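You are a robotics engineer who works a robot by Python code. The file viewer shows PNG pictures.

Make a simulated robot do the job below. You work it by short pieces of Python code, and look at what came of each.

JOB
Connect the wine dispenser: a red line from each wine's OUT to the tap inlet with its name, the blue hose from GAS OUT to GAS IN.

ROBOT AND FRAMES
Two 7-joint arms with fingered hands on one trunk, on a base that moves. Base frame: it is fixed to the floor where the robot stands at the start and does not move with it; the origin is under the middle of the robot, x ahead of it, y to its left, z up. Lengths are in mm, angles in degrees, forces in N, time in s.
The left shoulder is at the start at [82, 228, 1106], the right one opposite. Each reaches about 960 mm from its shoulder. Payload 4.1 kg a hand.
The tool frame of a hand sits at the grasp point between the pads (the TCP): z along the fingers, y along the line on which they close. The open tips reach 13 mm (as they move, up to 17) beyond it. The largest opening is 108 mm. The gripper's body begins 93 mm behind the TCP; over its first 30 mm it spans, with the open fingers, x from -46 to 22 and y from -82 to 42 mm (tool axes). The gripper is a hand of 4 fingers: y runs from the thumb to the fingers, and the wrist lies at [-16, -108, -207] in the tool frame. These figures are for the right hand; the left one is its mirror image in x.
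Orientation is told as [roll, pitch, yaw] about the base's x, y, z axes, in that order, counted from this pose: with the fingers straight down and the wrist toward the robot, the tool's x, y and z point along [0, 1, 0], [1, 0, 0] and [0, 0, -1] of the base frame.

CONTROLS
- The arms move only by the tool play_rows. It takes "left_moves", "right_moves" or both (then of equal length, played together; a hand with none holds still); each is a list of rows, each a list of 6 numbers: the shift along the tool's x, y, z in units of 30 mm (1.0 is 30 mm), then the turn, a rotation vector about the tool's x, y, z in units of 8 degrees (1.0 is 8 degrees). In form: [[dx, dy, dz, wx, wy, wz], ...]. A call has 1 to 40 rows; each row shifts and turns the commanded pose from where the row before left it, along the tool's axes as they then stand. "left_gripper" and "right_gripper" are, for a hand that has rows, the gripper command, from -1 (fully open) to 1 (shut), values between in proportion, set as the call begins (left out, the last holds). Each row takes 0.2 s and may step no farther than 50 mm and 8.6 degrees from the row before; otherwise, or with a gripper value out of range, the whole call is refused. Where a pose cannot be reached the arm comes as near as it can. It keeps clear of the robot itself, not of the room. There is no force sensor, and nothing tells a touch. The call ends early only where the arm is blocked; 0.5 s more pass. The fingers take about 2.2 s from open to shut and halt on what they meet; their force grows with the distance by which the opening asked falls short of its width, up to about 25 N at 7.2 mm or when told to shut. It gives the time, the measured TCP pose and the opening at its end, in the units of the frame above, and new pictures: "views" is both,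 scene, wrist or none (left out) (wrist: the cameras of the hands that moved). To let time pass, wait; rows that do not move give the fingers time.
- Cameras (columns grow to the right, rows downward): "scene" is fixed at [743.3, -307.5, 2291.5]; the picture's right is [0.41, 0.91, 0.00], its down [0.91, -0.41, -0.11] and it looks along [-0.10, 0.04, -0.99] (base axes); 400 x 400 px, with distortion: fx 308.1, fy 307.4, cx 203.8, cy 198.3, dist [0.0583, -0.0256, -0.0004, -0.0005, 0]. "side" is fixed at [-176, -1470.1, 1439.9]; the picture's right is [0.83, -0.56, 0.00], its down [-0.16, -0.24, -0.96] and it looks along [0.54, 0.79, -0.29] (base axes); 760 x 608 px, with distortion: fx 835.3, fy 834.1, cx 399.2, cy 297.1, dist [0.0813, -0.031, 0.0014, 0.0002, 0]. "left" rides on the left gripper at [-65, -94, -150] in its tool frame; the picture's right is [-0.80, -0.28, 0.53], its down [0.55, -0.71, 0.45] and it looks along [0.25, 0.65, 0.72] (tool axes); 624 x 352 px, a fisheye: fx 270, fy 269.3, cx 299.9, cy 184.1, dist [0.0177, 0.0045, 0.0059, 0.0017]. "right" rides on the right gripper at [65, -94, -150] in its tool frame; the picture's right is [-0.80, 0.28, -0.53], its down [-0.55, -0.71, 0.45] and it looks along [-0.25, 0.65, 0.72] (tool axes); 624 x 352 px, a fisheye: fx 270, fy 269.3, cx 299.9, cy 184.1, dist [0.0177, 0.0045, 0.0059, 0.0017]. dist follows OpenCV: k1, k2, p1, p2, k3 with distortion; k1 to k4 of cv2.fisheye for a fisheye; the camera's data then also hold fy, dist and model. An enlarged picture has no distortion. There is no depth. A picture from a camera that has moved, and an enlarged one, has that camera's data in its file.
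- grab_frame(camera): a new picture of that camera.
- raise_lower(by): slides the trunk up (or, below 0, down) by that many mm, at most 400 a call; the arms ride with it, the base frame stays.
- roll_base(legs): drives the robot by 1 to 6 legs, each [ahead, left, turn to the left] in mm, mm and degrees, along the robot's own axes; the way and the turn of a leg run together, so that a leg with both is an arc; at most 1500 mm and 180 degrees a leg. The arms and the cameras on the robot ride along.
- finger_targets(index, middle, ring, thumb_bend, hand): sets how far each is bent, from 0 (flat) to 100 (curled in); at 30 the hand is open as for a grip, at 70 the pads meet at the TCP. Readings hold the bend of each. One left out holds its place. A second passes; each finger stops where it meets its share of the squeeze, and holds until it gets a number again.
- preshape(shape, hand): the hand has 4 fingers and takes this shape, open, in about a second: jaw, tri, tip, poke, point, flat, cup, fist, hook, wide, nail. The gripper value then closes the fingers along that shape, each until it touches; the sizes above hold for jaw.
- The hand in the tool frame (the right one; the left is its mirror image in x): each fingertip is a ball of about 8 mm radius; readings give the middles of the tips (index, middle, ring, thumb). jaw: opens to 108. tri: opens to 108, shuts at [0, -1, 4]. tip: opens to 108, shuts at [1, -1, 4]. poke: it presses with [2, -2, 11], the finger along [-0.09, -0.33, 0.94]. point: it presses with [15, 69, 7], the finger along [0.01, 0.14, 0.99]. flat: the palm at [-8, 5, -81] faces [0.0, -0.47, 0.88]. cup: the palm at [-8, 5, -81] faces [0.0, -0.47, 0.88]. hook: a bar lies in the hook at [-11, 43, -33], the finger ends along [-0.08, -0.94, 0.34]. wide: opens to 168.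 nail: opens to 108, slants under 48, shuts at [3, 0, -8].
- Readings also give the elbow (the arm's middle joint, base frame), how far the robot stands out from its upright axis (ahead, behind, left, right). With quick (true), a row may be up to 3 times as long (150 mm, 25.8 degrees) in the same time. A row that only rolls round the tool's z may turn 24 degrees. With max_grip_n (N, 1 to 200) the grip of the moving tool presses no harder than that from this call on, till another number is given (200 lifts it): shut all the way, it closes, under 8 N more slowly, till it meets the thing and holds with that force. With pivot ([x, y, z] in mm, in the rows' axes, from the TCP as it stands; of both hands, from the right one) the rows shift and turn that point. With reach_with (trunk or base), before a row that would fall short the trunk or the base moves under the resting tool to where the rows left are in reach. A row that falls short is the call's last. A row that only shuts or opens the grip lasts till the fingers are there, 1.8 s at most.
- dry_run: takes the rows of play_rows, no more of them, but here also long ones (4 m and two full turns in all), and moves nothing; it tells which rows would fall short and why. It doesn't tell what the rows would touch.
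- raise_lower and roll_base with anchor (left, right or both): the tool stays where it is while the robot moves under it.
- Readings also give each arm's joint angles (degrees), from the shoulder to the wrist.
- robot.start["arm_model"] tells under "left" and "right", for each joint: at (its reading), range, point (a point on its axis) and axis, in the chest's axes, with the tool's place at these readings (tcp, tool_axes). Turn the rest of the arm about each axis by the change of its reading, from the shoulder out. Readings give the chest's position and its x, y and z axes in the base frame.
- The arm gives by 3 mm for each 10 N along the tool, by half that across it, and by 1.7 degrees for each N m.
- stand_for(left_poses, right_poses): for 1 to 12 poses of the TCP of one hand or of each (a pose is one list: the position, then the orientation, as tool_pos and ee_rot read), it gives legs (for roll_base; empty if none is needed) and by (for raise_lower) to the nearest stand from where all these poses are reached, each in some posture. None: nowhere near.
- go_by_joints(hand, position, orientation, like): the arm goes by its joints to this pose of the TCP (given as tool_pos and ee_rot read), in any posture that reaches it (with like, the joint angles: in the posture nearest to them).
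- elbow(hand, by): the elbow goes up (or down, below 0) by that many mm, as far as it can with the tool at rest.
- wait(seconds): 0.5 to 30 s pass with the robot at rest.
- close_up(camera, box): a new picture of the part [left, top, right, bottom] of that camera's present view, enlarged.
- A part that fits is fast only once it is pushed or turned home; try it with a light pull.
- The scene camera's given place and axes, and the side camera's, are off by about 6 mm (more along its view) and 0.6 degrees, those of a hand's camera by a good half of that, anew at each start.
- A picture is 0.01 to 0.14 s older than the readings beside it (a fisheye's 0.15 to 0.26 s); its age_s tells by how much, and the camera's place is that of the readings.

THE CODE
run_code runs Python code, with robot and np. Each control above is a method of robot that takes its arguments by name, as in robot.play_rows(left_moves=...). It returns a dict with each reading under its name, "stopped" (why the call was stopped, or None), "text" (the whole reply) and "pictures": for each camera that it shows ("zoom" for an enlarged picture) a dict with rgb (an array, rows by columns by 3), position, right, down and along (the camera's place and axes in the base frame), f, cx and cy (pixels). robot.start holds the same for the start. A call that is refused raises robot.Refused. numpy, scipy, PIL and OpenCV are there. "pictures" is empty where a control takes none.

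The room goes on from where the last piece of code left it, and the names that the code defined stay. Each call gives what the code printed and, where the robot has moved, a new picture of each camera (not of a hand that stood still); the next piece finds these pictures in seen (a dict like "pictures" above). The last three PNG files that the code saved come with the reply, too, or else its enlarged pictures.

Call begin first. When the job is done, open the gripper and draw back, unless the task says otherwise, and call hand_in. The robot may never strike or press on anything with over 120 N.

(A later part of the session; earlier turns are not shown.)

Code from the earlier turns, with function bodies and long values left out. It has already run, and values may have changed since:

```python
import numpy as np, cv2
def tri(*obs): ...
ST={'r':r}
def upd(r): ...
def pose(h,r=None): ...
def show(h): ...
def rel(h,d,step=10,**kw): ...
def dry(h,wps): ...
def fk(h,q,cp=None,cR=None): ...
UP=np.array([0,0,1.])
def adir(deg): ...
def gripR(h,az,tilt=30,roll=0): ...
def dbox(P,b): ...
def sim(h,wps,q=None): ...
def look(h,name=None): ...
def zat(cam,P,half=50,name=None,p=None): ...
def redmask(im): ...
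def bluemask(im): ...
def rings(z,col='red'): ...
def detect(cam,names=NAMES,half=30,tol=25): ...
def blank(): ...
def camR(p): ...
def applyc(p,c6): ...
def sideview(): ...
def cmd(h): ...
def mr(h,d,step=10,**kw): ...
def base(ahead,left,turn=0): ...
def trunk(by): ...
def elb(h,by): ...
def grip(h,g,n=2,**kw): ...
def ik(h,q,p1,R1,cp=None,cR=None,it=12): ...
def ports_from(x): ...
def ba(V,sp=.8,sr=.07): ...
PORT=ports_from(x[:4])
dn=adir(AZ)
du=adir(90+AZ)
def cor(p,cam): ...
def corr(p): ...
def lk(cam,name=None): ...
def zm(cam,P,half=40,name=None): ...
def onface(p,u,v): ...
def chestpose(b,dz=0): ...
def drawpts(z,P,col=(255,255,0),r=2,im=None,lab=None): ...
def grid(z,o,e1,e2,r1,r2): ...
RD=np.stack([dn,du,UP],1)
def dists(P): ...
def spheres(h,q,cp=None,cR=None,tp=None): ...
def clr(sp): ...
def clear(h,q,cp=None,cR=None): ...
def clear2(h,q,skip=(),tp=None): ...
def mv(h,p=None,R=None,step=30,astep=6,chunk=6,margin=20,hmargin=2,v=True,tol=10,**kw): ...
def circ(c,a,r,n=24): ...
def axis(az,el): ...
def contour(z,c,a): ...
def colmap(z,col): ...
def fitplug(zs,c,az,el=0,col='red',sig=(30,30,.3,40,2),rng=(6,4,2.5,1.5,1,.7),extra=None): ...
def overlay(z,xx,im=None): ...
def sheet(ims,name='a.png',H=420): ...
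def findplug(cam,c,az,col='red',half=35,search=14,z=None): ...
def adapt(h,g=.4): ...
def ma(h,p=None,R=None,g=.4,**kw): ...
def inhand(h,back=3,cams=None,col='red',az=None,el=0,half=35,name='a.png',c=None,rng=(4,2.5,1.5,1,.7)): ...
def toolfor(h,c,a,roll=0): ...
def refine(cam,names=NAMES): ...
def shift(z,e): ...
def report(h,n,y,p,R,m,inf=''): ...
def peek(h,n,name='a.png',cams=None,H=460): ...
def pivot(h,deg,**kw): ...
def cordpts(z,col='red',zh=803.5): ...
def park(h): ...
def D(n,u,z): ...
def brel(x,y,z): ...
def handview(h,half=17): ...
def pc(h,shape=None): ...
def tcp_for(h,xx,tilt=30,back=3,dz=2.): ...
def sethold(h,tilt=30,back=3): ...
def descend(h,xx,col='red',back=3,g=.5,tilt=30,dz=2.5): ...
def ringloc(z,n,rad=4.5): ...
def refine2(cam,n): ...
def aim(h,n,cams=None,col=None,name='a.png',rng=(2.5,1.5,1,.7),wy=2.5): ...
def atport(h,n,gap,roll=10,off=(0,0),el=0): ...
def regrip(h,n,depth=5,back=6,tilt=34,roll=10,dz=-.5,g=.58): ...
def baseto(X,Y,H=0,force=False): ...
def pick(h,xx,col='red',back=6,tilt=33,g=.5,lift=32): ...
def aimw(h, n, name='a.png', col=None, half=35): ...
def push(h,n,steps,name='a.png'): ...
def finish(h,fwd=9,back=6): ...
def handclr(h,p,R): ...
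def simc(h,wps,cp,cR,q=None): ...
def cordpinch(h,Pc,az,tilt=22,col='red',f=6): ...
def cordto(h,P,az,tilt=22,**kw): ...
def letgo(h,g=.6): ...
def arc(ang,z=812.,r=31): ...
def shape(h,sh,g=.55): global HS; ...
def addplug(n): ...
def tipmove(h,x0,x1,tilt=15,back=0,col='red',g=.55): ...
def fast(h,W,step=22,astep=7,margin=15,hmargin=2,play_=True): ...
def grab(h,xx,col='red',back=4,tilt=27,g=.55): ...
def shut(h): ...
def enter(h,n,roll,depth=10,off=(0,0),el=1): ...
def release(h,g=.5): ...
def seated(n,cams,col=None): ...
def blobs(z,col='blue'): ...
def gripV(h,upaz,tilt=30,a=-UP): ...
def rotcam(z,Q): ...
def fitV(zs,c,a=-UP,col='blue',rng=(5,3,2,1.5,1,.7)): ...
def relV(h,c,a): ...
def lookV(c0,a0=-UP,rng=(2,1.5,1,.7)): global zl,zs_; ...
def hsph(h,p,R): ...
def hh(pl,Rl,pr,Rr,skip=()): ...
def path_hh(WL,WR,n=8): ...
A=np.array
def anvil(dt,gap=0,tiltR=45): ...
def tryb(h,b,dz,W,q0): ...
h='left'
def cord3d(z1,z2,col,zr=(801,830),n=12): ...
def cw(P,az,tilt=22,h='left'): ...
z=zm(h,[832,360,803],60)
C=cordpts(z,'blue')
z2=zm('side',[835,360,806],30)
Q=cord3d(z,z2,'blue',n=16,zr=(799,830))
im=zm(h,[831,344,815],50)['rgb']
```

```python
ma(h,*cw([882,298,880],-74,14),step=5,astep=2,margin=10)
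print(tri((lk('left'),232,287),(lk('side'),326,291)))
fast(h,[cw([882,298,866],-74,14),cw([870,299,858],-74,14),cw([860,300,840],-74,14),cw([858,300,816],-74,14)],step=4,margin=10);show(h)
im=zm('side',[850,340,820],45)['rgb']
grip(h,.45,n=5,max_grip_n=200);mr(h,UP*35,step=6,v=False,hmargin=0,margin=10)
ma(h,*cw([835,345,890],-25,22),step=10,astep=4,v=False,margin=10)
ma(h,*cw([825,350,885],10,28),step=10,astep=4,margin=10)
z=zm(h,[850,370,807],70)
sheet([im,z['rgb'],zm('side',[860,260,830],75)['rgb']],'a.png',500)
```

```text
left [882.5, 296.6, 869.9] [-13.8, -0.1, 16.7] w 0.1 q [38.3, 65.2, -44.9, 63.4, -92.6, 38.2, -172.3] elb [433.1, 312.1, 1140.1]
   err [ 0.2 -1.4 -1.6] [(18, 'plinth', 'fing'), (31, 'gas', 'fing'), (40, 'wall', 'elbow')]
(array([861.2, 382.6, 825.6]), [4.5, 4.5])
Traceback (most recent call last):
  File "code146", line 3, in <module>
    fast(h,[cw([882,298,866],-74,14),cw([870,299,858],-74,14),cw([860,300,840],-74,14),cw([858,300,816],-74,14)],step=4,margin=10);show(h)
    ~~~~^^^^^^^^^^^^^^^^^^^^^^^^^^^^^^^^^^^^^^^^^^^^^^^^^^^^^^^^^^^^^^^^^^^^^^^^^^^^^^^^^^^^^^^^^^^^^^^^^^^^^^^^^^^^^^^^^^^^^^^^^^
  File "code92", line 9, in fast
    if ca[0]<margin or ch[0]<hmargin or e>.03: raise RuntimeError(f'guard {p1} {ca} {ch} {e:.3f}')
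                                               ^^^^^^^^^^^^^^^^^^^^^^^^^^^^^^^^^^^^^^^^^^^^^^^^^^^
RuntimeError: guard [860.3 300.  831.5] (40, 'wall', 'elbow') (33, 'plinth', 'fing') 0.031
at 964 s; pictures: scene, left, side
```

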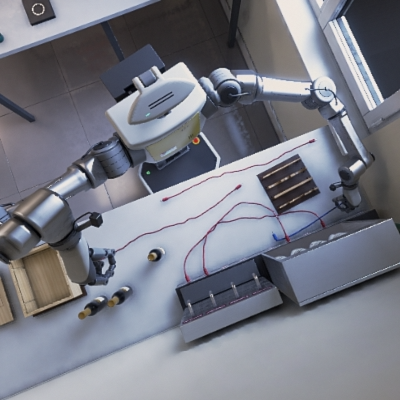

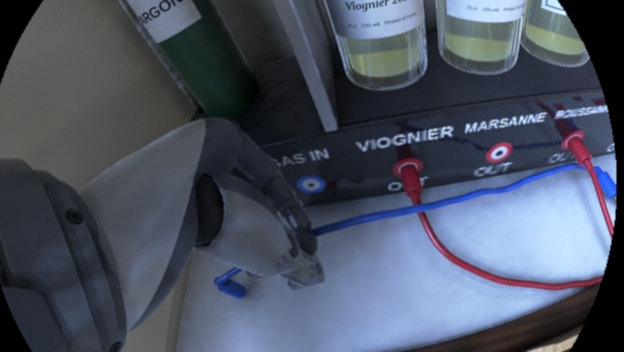

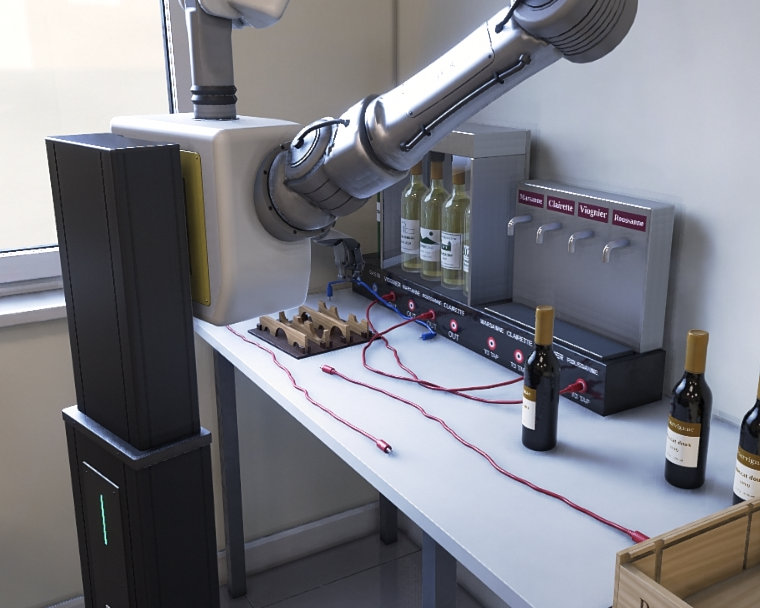

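```python
fast(h,[cw([884,299,872],-70,12),cw([874,299,858],-68,12),cw([862,300,840],-66,12),cw([860,300,816],-64,12)],step=4,astep=2,margin=10);show(h)
im=zm('side',[850,340,820],45)['rgb']
grip(h,.45,n=5,max_grip_n=200);adapt(h);mr(h,UP*35,step=6,v=False,hmargin=0,margin=10)
ma(h,*cw([835,345,890],-25,22),step=10,astep=4,v=False,margin=10)
ma(h,*cw([825,350,885],10,28),step=10,astep=4,margin=10)
z=zm(h,[850,370,807],70)
sheet([im,z['rgb'],zm('side',[860,260,830],75)['rgb']],'a.png',500)
```

```text
left [861.2, 297.3, 808.9] [-11.9, 0.2, 25.5] w 0.1 q [36.1, 64.7, -49.7, 66.2, -107.5, 32.6, -151.4] elb [427.5, 309.6, 1128.3]
left w 28.6 [-1.8, 22.7, -6.7] [-0.3, -22.7, -8.4]
left [827.0, 350.9, 877.6] [-28.2, 0.0, 99.9] w 28.6 q [34.4, 65.1, -38.0, 88.5, -153.4, 80.9, -51.8] elb [419.6, 317.1, 1131.3]
   err [-0.   0.2  0.9] [(56, 'wall', 'fing'), (72, 'slats', 'fing'), (86, 'table', 'ring')]
at 982 s; pictures: scene, left, side, a.png
```

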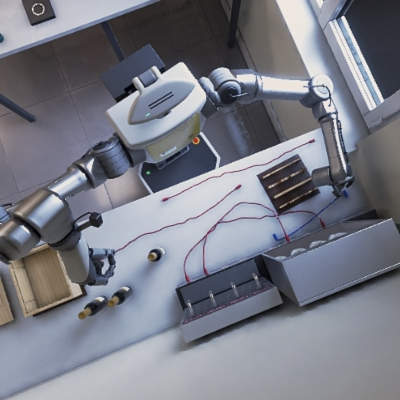

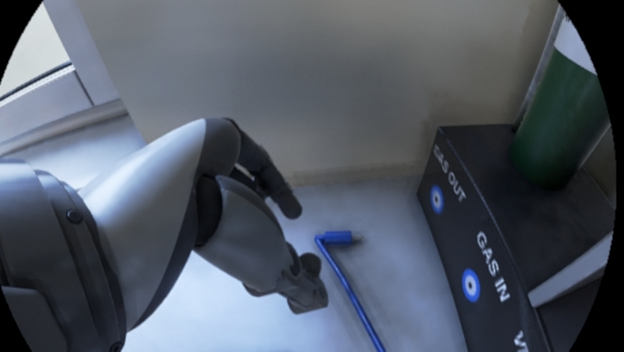

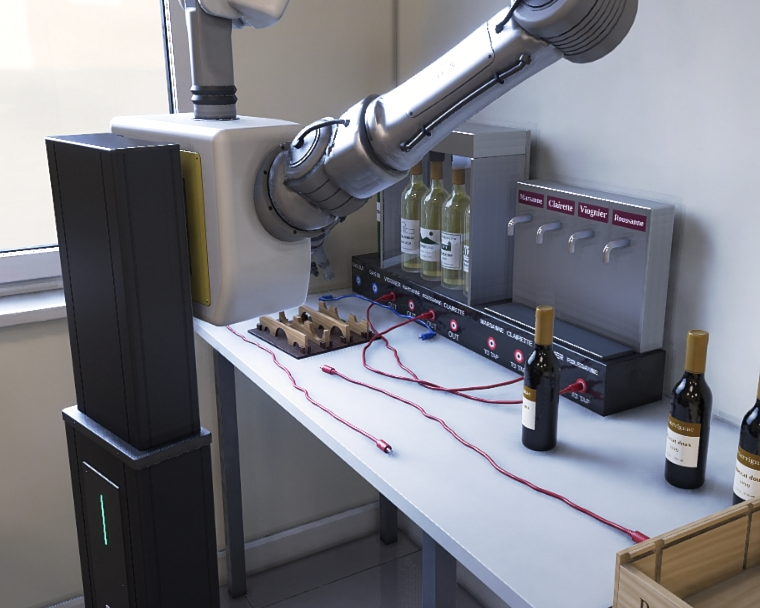

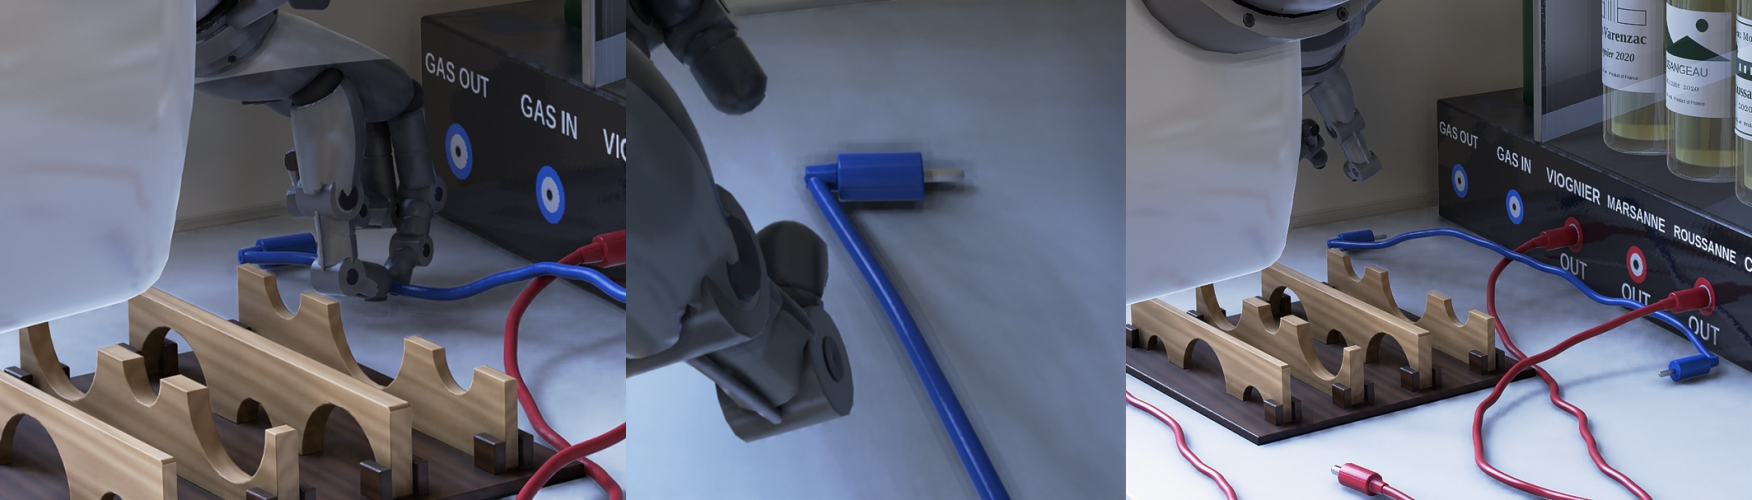

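```python
xx,z=findplug(h,[850,378],-5,'blue',half=55,search=20)
C=cordpts(z,'blue');print(C[np.argsort(C[:,1])][::25].round(0)[:,:2].tolist())
elb(h,50)
grip(h,.48,n=3)
P=xx[:3]+adir(xx[3])*1+UP*2.5
ma(h,*cw(P+UP*30,20,26),step=10,v=False,margin=10);ma(h,*cw(P+UP*12,20,26),step=5,v=False,margin=10)
sheet([zm(h,P,45)['rgb'],zm('side',P,25)['rgb']],'a.png',500);show(h)
```

```text
plug [858.4 383.9 807.5  -8.7  -0. ] [(53, 58, 0.12)] 0.94
[[862.0, 318.0], [860.0, 325.0], [858.0, 331.0], [856.0, 339.0], [854.0, 346.0], [851.0, 354.0], [848.0, 363.0], [843.0, 376.0], [864.0, 385.0], [860.0, 386.0], [856.0, 386.0], [855.0, 387.0]]
left [827.1, 351.0, 877.8] [-28.1, -0.2, 99.9] w 28.6 q [44.5, 69.7, -55.3, 87.7, -146.8, 76.6, -43.7] elb [438.4, 320.5, 1176.7]
[(58, 'wall', 'fing'), (59, 'slats', 'tip')]
left w 27.2 [-0.9, 22.7, -6.6] [-0.3, -22.7, -8.4]
left [859.7, 383.4, 813.8] [-25.6, 0.1, 110.1] w 27.2 q [47.1, 57.6, -56.0, 64.8, -148.4, 74.9, -44.9] elb [493.5, 280.2, 1133.5]
at 991 s; pictures: scene, left, side, a.png
```

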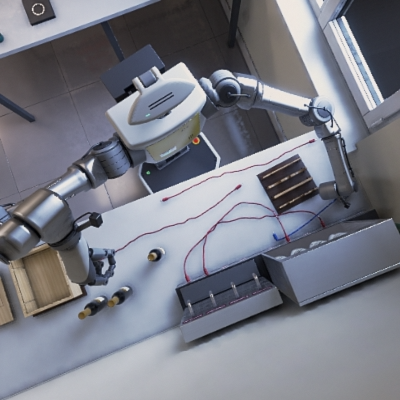

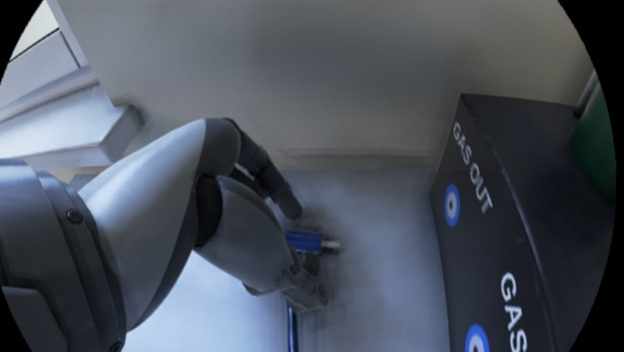

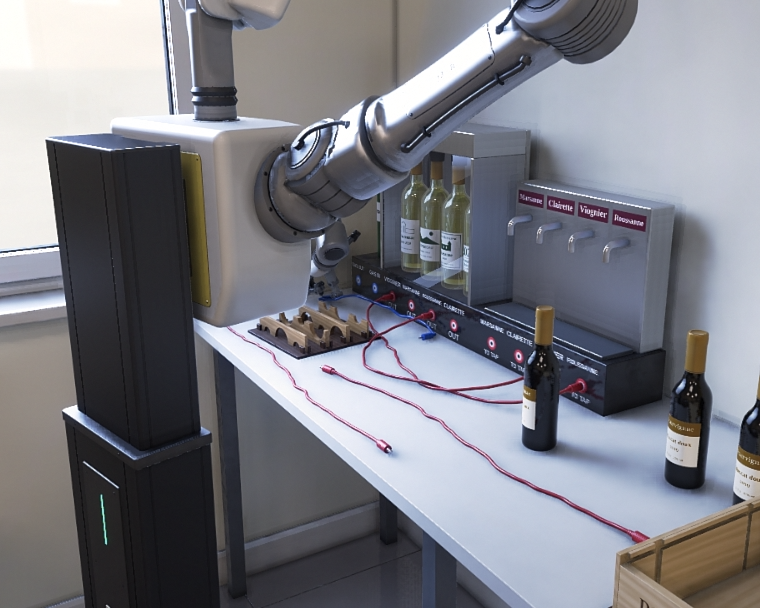

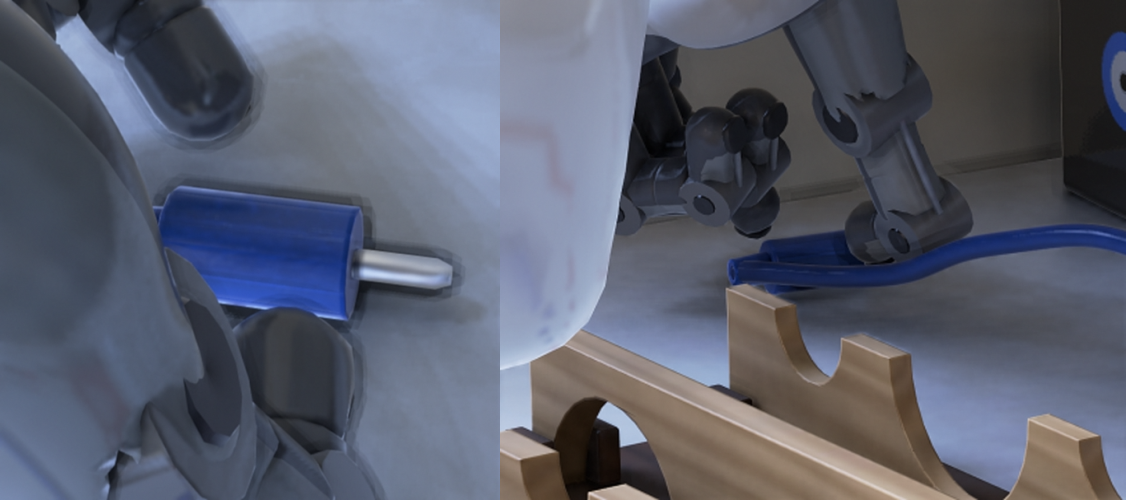

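```python
mv(h,*cw(P,20,26),step=3,v=False,margin=10,hmargin=0)
grip(h,1,n=6,max_grip_n=5);im=zm(h,P,45)['rgb']
P2=A([866,380,P[2]+1.0])
mv(h,*cw(P2,46,26),step=3,astep=3,margin=10,hmargin=0);im2=zm(h,P2,45)['rgb']
grip(h,.5,n=5,max_grip_n=200);mr(h,UP*22,step=6,v=False,hmargin=0,margin=10)
xx,z=findplug(h,P2,38,'blue',half=50,search=14)
sheet([im,im2,overlay(z,xx)],'a.png',450)
```

```text
left w 12.2 [-2.7, 14.8, -7.0] [-0.3, -14.4, -9.7]
left [868.4, 381.2, 803.5] [-26.1, 0.1, 136.3] w 10.0 q [55.6, 45.3, -59.7, 41.8, -144.7, 85.3, -31.8] elb [567.1, 218.6, 1124.9]
   err [ 1.3 -0.3  0.8] [(9, 'gas', 'cam'), (13, 'table', 'ring'), (14, 'cab', 'cam')]
left w 27.0 [-1.7, 21.2, -8.2] [0.2, -21.9, -7.9]
plug [872.9 380.4 807.5  30.5  -0. ] [(18, 58, 0.09)] 0.57
at 1003 s; pictures: scene, left, side, a.png
```

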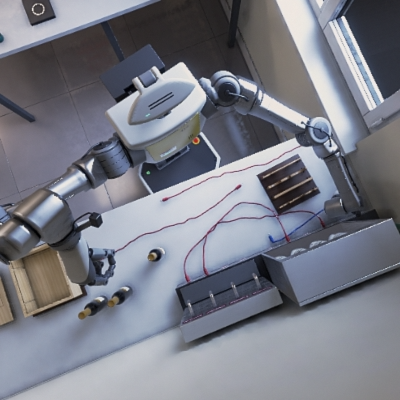

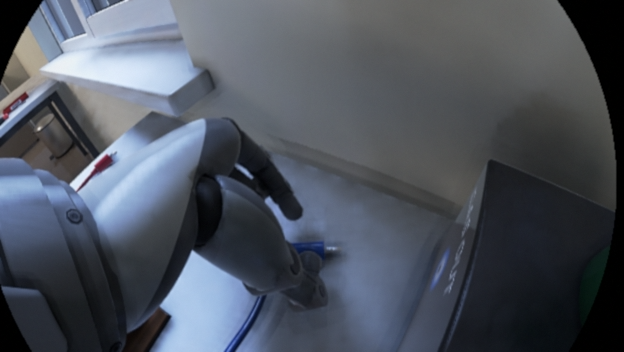

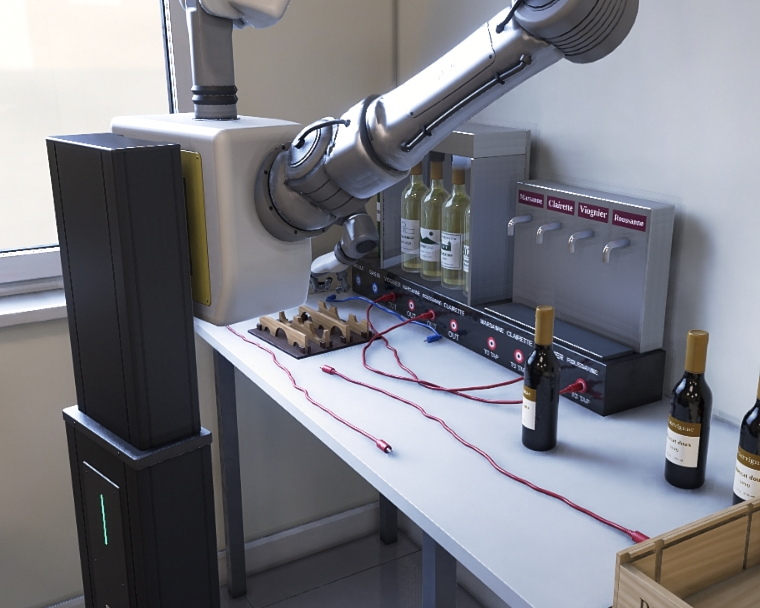

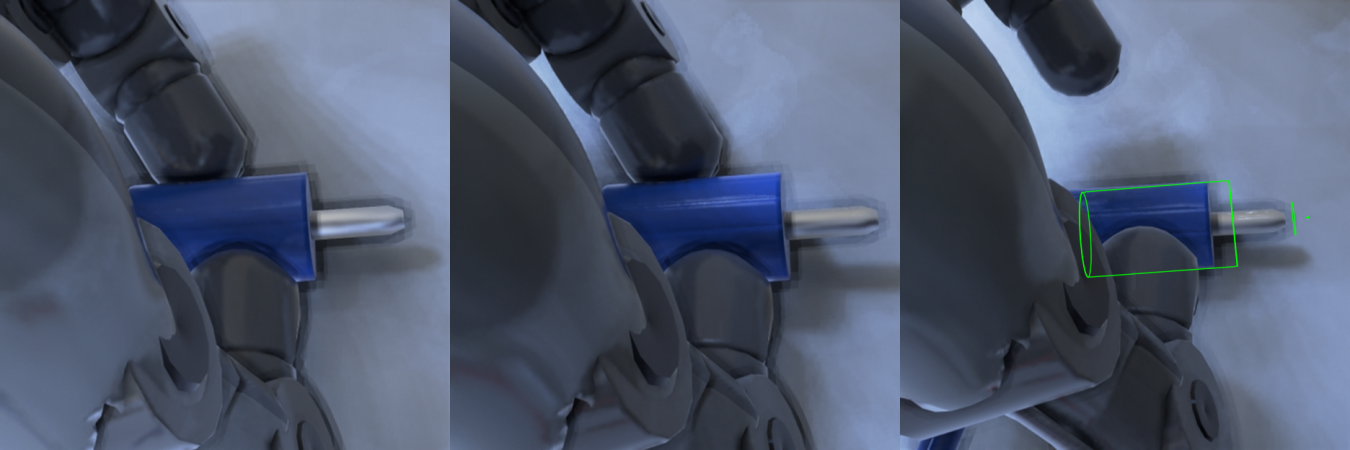

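```python
sethold(h,29,4)
ma(h,*cw([865,372,862],20,28),step=8,astep=4,v=False,margin=10)
xx,z=findplug(h,[869,378],29,'blue',half=45,search=10);ov=overlay(z,xx)
ma(h,*atport(h,'GO',6,-12),step=8,astep=4,margin=10)
print(clear2(h,ST['r']['left_joint angles'])[:5])
for k in ('left','side'): refine2(k,'GO');print()
sheet([ov]+[drawpts(zm(k,PORT['GO']-dn*14,38 if k!='side' else 14),[PORT['GO']],(255,255,0),2) for k in('left','side')],'a.png',460)
```

```text
plug [869.5 377.1 807.5  31.6  -0. ] [(23, 58, 0.17)] 0.37
left [926.0, 390.1, 834.5] [-28.9, -12.0, 86.9] w 27.3 q [53.7, 58.0, -69.1, 62.8, -157.4, 57.3, -50.7] elb [511.3, 277.3, 1159.0]
   err [ 0.7 -0.9 -0.1] [(16, 'wall', 'fing'), (28, 'cab', 'cam'), (37, 'plinth', 'fing')]
[(16, 'wall', 'fing'), (26, 'plinth', 'tip'), (28, 'cab', 'cam'), (28, 'table', 'tip'), (41, 'gas', 'tip')]
ring left score 0.197 [ 0.6 -0.3 -0. ]; 
ring side score 0.265 [-0.2  0.1  0.1];
at 1012 s; pictures: scene, left, side, a.png
```

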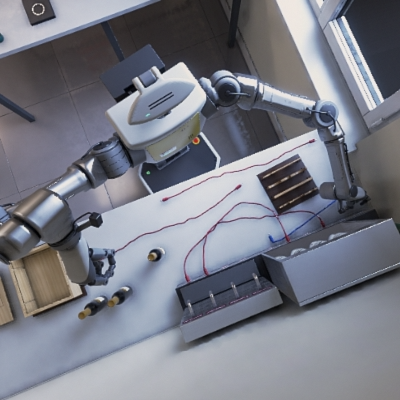

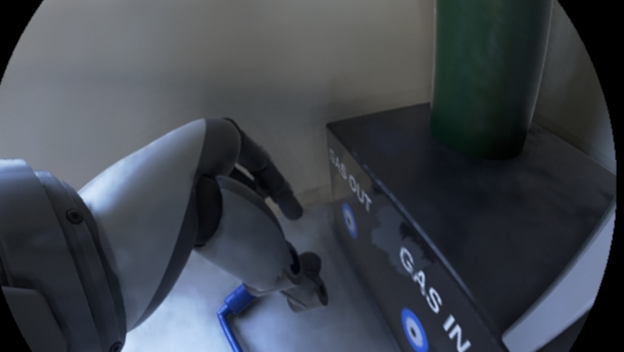

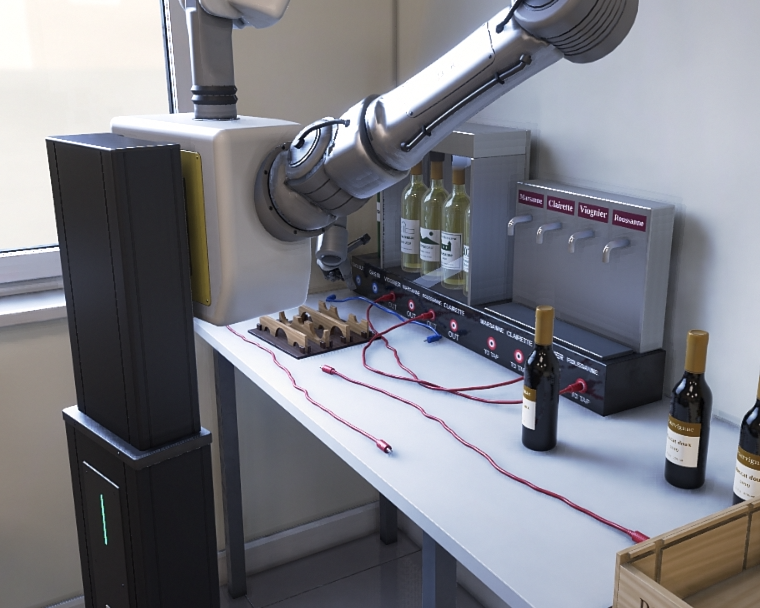

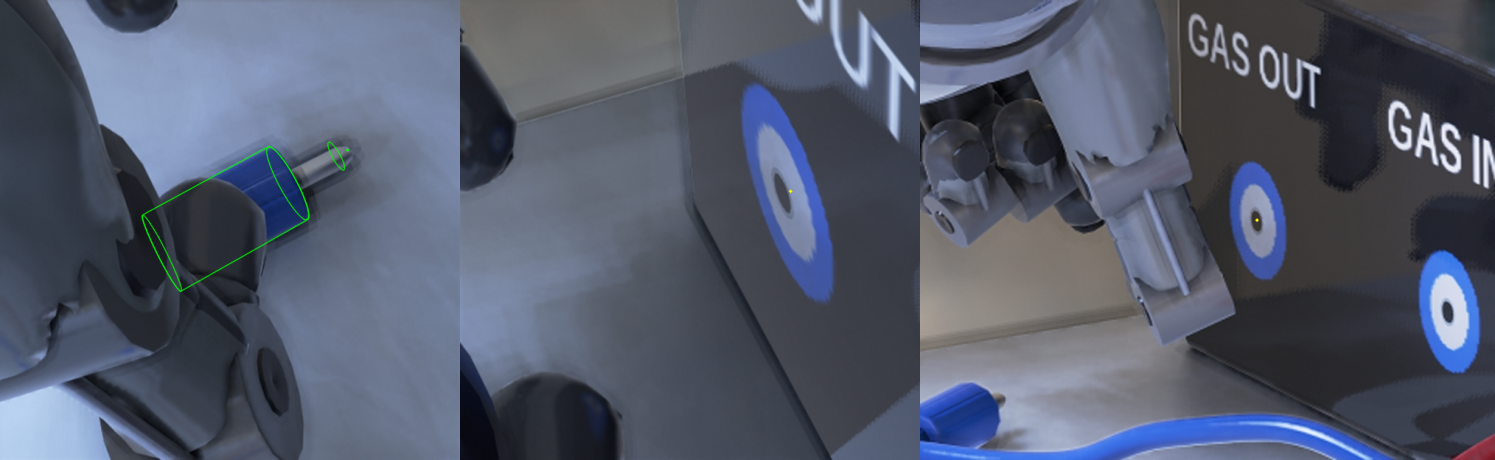

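```python
ma(h,*cw([880,380,862],10,28),step=8,astep=4,v=False,margin=10);elb(h,45)
ma(h,*cw([835,355,865],28,28),step=8,astep=4,v=False,margin=10)
xx,z=findplug(h,[869,377],30,'blue',half=45,search=8);ov=overlay(z,xx)
im=grab(h,xx,'blue',back=4,tilt=28,g=.55);show(h)
sheet([ov,im,zm(h,xx[:3],35)['rgb'],zm('side',xx[:3],20)['rgb']],'a.png',400)
```

```text
left [883.8, 381.0, 854.0] [-28.2, 0.1, 99.9] w 27.3 q [65.0, 63.6, -88.7, 67.1, -134.1, 59.1, -38.5] elb [519.1, 285.5, 1226.3]
[(22, 'wall', 'fing'), (46, 'cab', 'cam')]
plug [868.8 379.1 807.5  29.5   0. ] [(52, 58, 0.11)] 0.98
left w 25.0 [-2.3, 19.5, -8.6] [-0.1, -21.4, -9.9]
refit [869.2 378.3 807.5  31.2  -0. ] [(37, 58, 0.14)] shift [-0.2 -1.1  0. ]
left [866.3, 378.1, 802.2] [-28.4, 0.0, 119.7] w 25.6 q [61.9, 53.8, -87.0, 55.7, -132.2, 70.0, -26.1] elb [551.5, 251.8, 1176.6]
   err [-0.5  0.6  1.8] [(10, 'table', 'ring'), (29, 'cab', 'cam'), (38, 'wall', 'fing')]
left [866.3, 378.1, 802.2] [-28.4, 0.0, 119.7] w 25.6 q [61.9, 53.8, -87.0, 55.7, -132.2, 70.0, -26.1] elb [551.5, 251.8, 1176.6]
at 1027 s; pictures: scene, left, side, a.png
```

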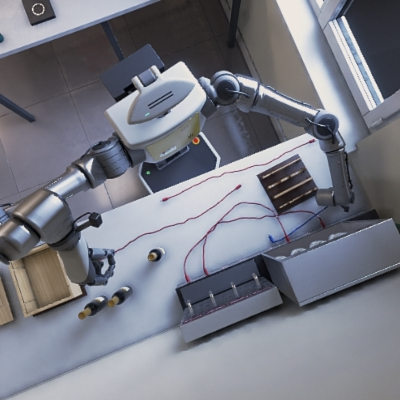

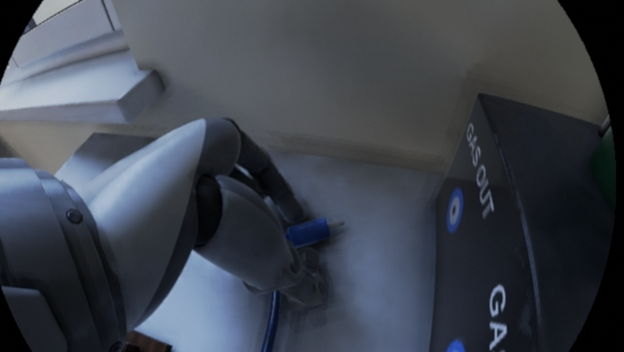

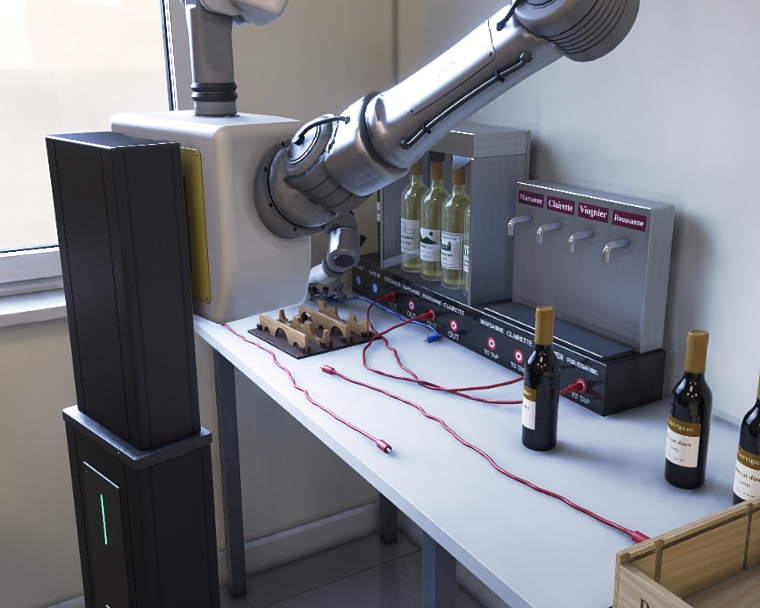

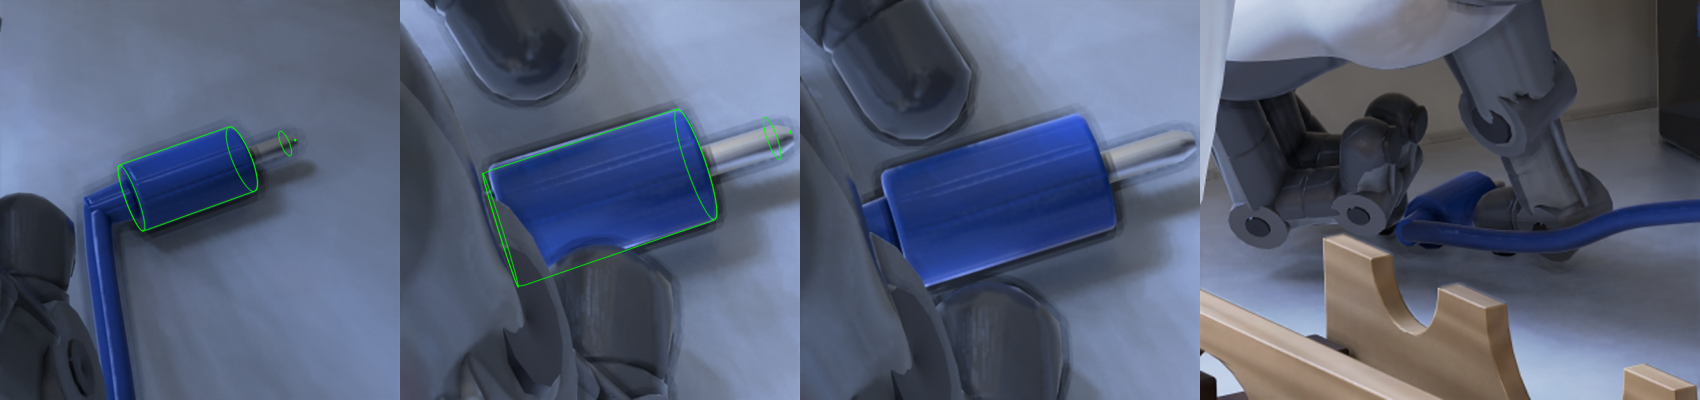

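```python
shut(h)
fast(h,[cw([880,380,842],15,28),atport(h,'GO',16,-10),atport(h,'GO',5,-10)],step=9,astep=5,margin=10);adapt(h,.4);print(ST['r']['left_grip_width'])
y=aim(h,'GO')
```

```text
left w 13.3 [-1.6, 13.6, -9.0] [-1.1, -15.6, -8.8]
10.6
ring left score 0.113 [ 1.3 -0.3  0.2]; ring side score 0.213 [-0.2  0.1  0.1]; 
tip-port (n,u,z) [-1.9  0.3  1.4] daz 1.3 el -1.2 [(22, 58, 0.11), (12, 58, 0.1)] rel pinch [ 4.5 -0.4 -4.2]
at 1036 s; pictures: scene, left, side, a.png
```

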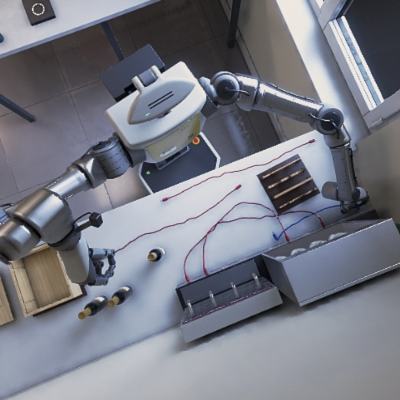

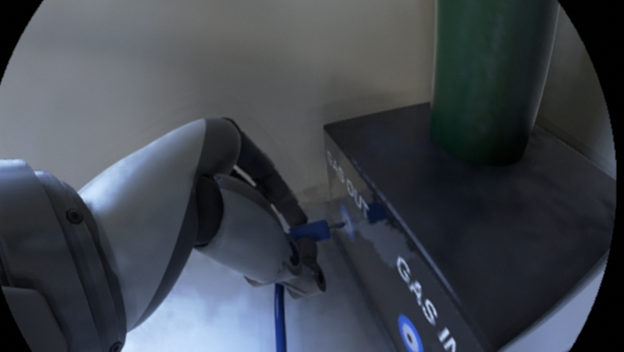

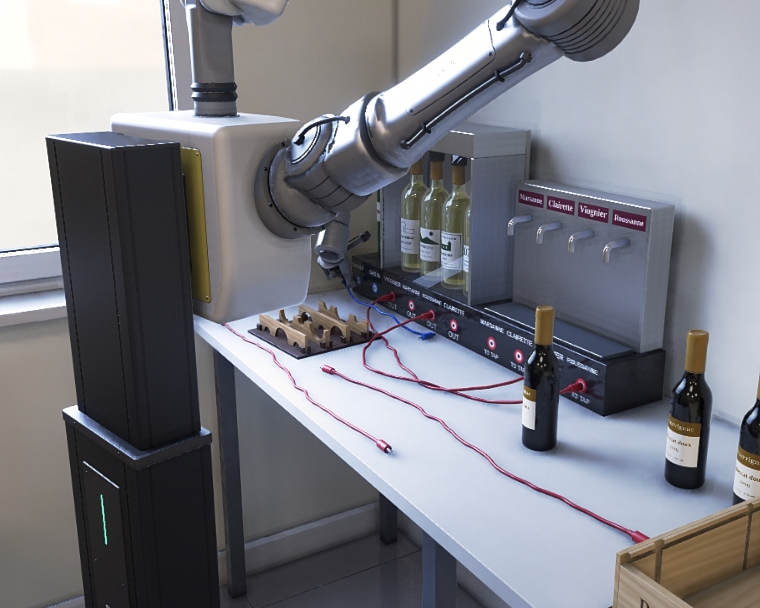

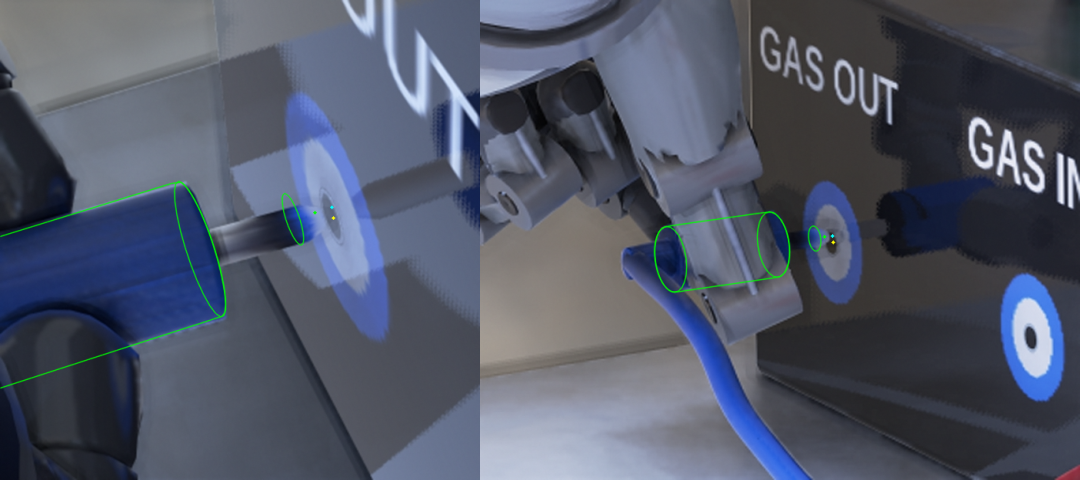

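```python
fast(h,[atport(h,'GO',2,-10,off=(.4,.5),el=1),atport(h,'GO',1,-10,off=(.4,.5),el=1),atport(h,'GO',-10,-10,off=(.4,.5),el=1)],step=3,play_=None)
print('lag',(pose(h)[0]-cmd(h)[0])@RD,ST['r']['left_grip_width']);peek(h,'GO')
```

```text
lag [-5.2  1.4 -0.2] 9.9
at 1041 s; pictures: scene, left, side, a.png
```

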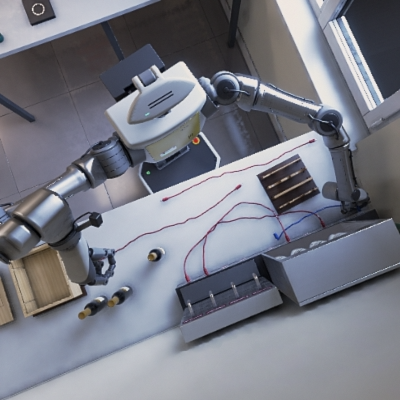

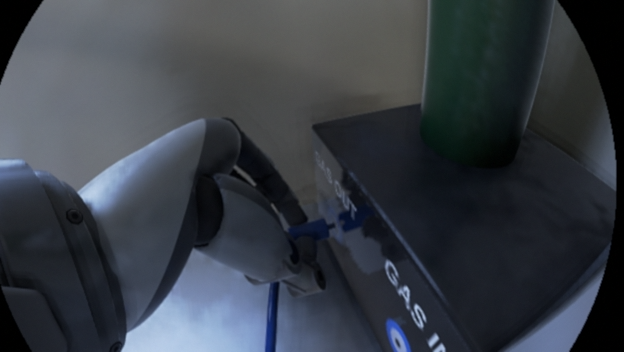

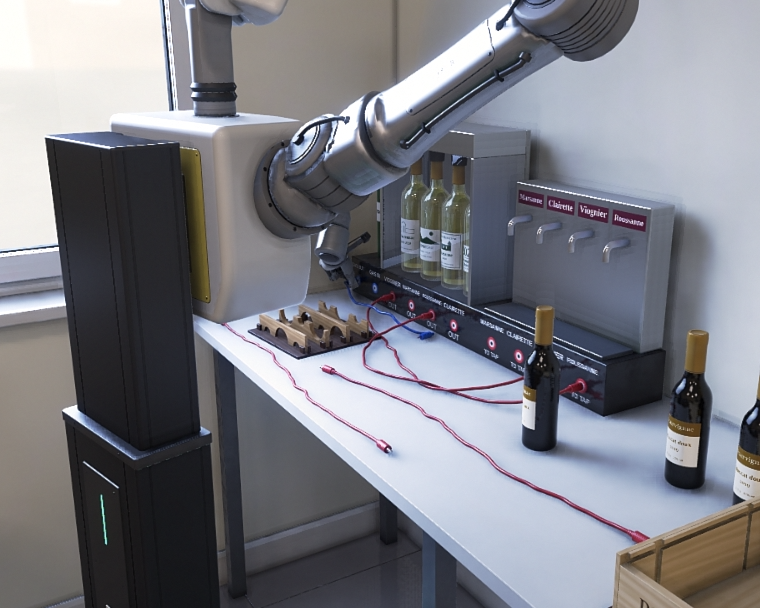

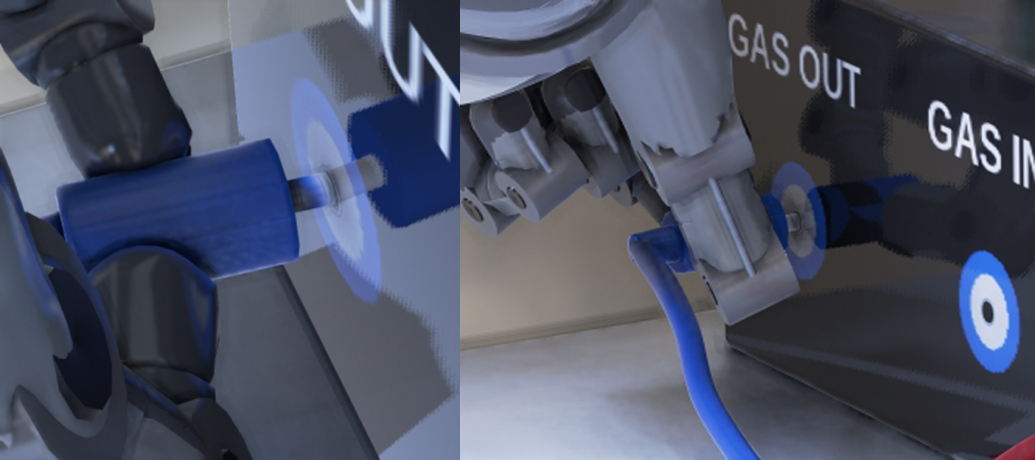

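```python
mr(h,-du*1.2,v=False,tol=14)
push(h,'GO',[4,4,3])
```

```text
lag [-6.9  0.5 -0.6] n -21.1 10.6
lag [-7.  -0.3 -2.3] n -17.2 10.9
lag [-8.2  0.3 -1.7] n -15.5 11.0
at 1048 s; pictures: scene, left, side, a.png
```

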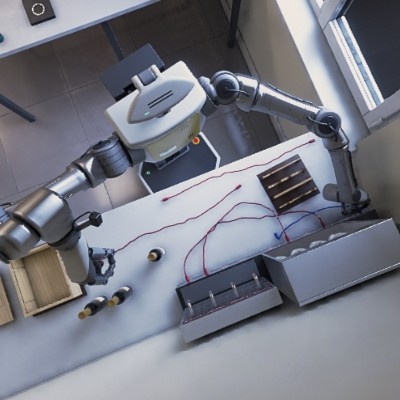

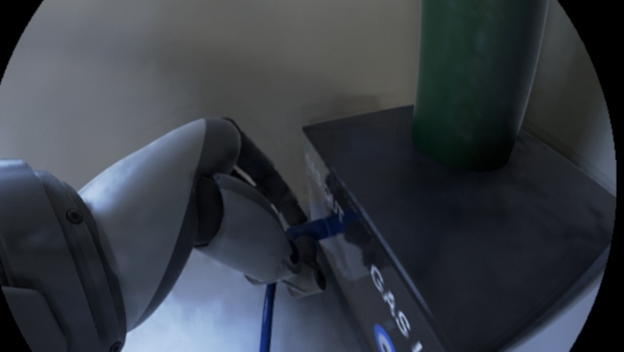

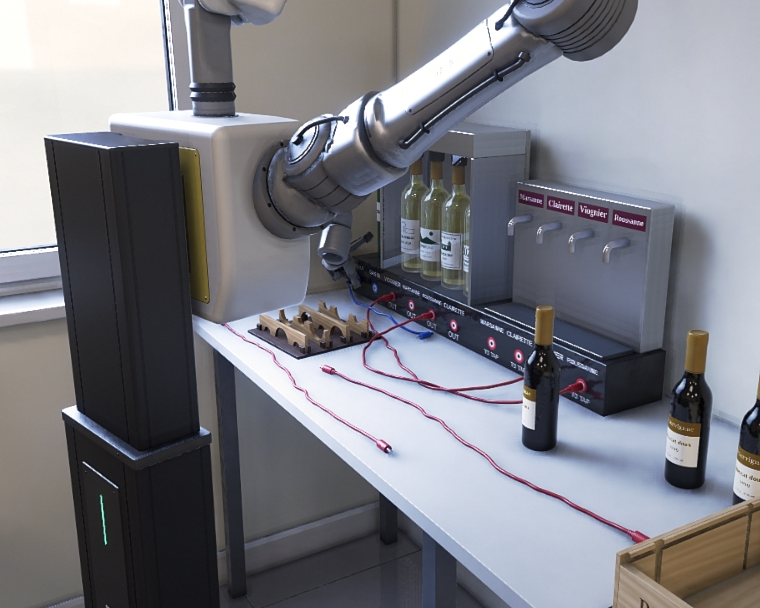

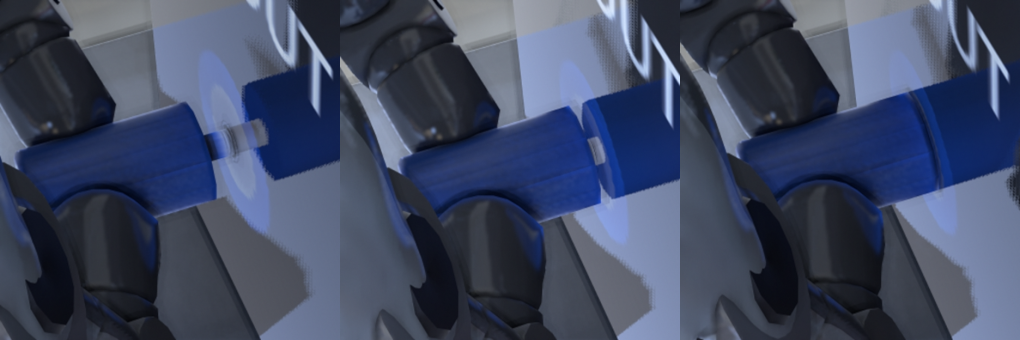

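```python
push(h,'GO',[2.5,-6,-6])
```

```text
lag [-9.9 -0.1 -2.6] n -14.6 10.9
lag [-4.4  0.6 -0.3] n -15.1 10.7
lag [ 0.5 -0.1 -0.1] n -16.2 10.0
at 1054 s; pictures: scene, side, a.png
```

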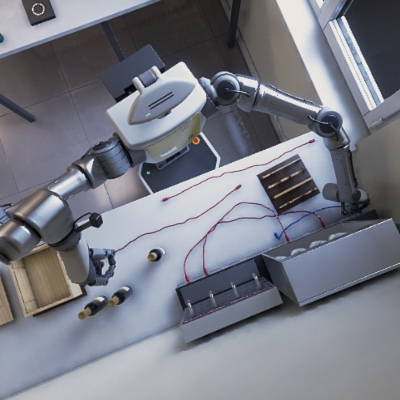

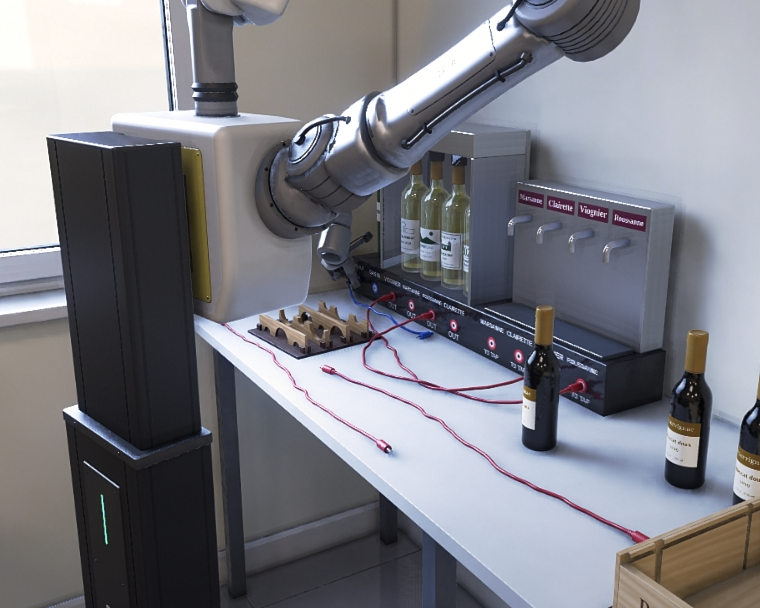

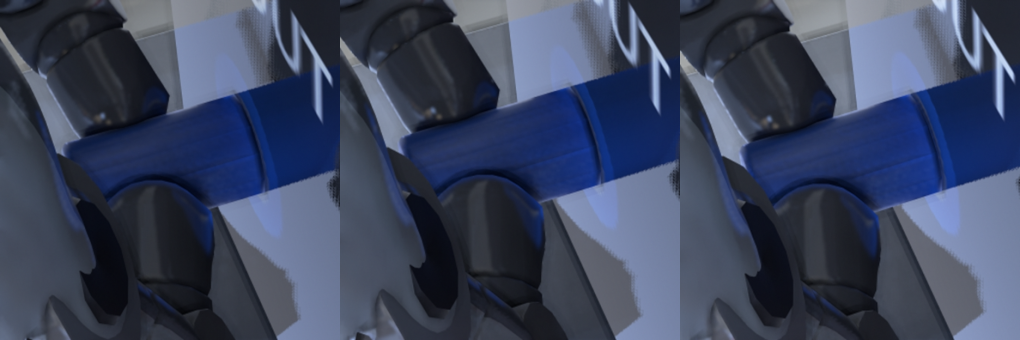

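```python
push(h,'GO',[-2.5],name='b.png')
finish(h,12,8)
addplug('GO')
ov,raw=seated('GO',['left','side'])
sheet(ov+[zm('side',[890,200,830],70)['rgb']],'a.png',460)
```

```text
lag [ 0.4 -0.4 -1.9] n -18.8 8.9
left w 26.9 [-0.8, 21.5, -8.0] [0.4, -21.1, -9.7]
GO front [ 0.5  1.9 -0.9] daz 0.0 el -0.2 [(39, 58, 0.13), (41, 58, 0.13)]
at 1067 s; pictures: scene, left, side, b.png, a.png
```

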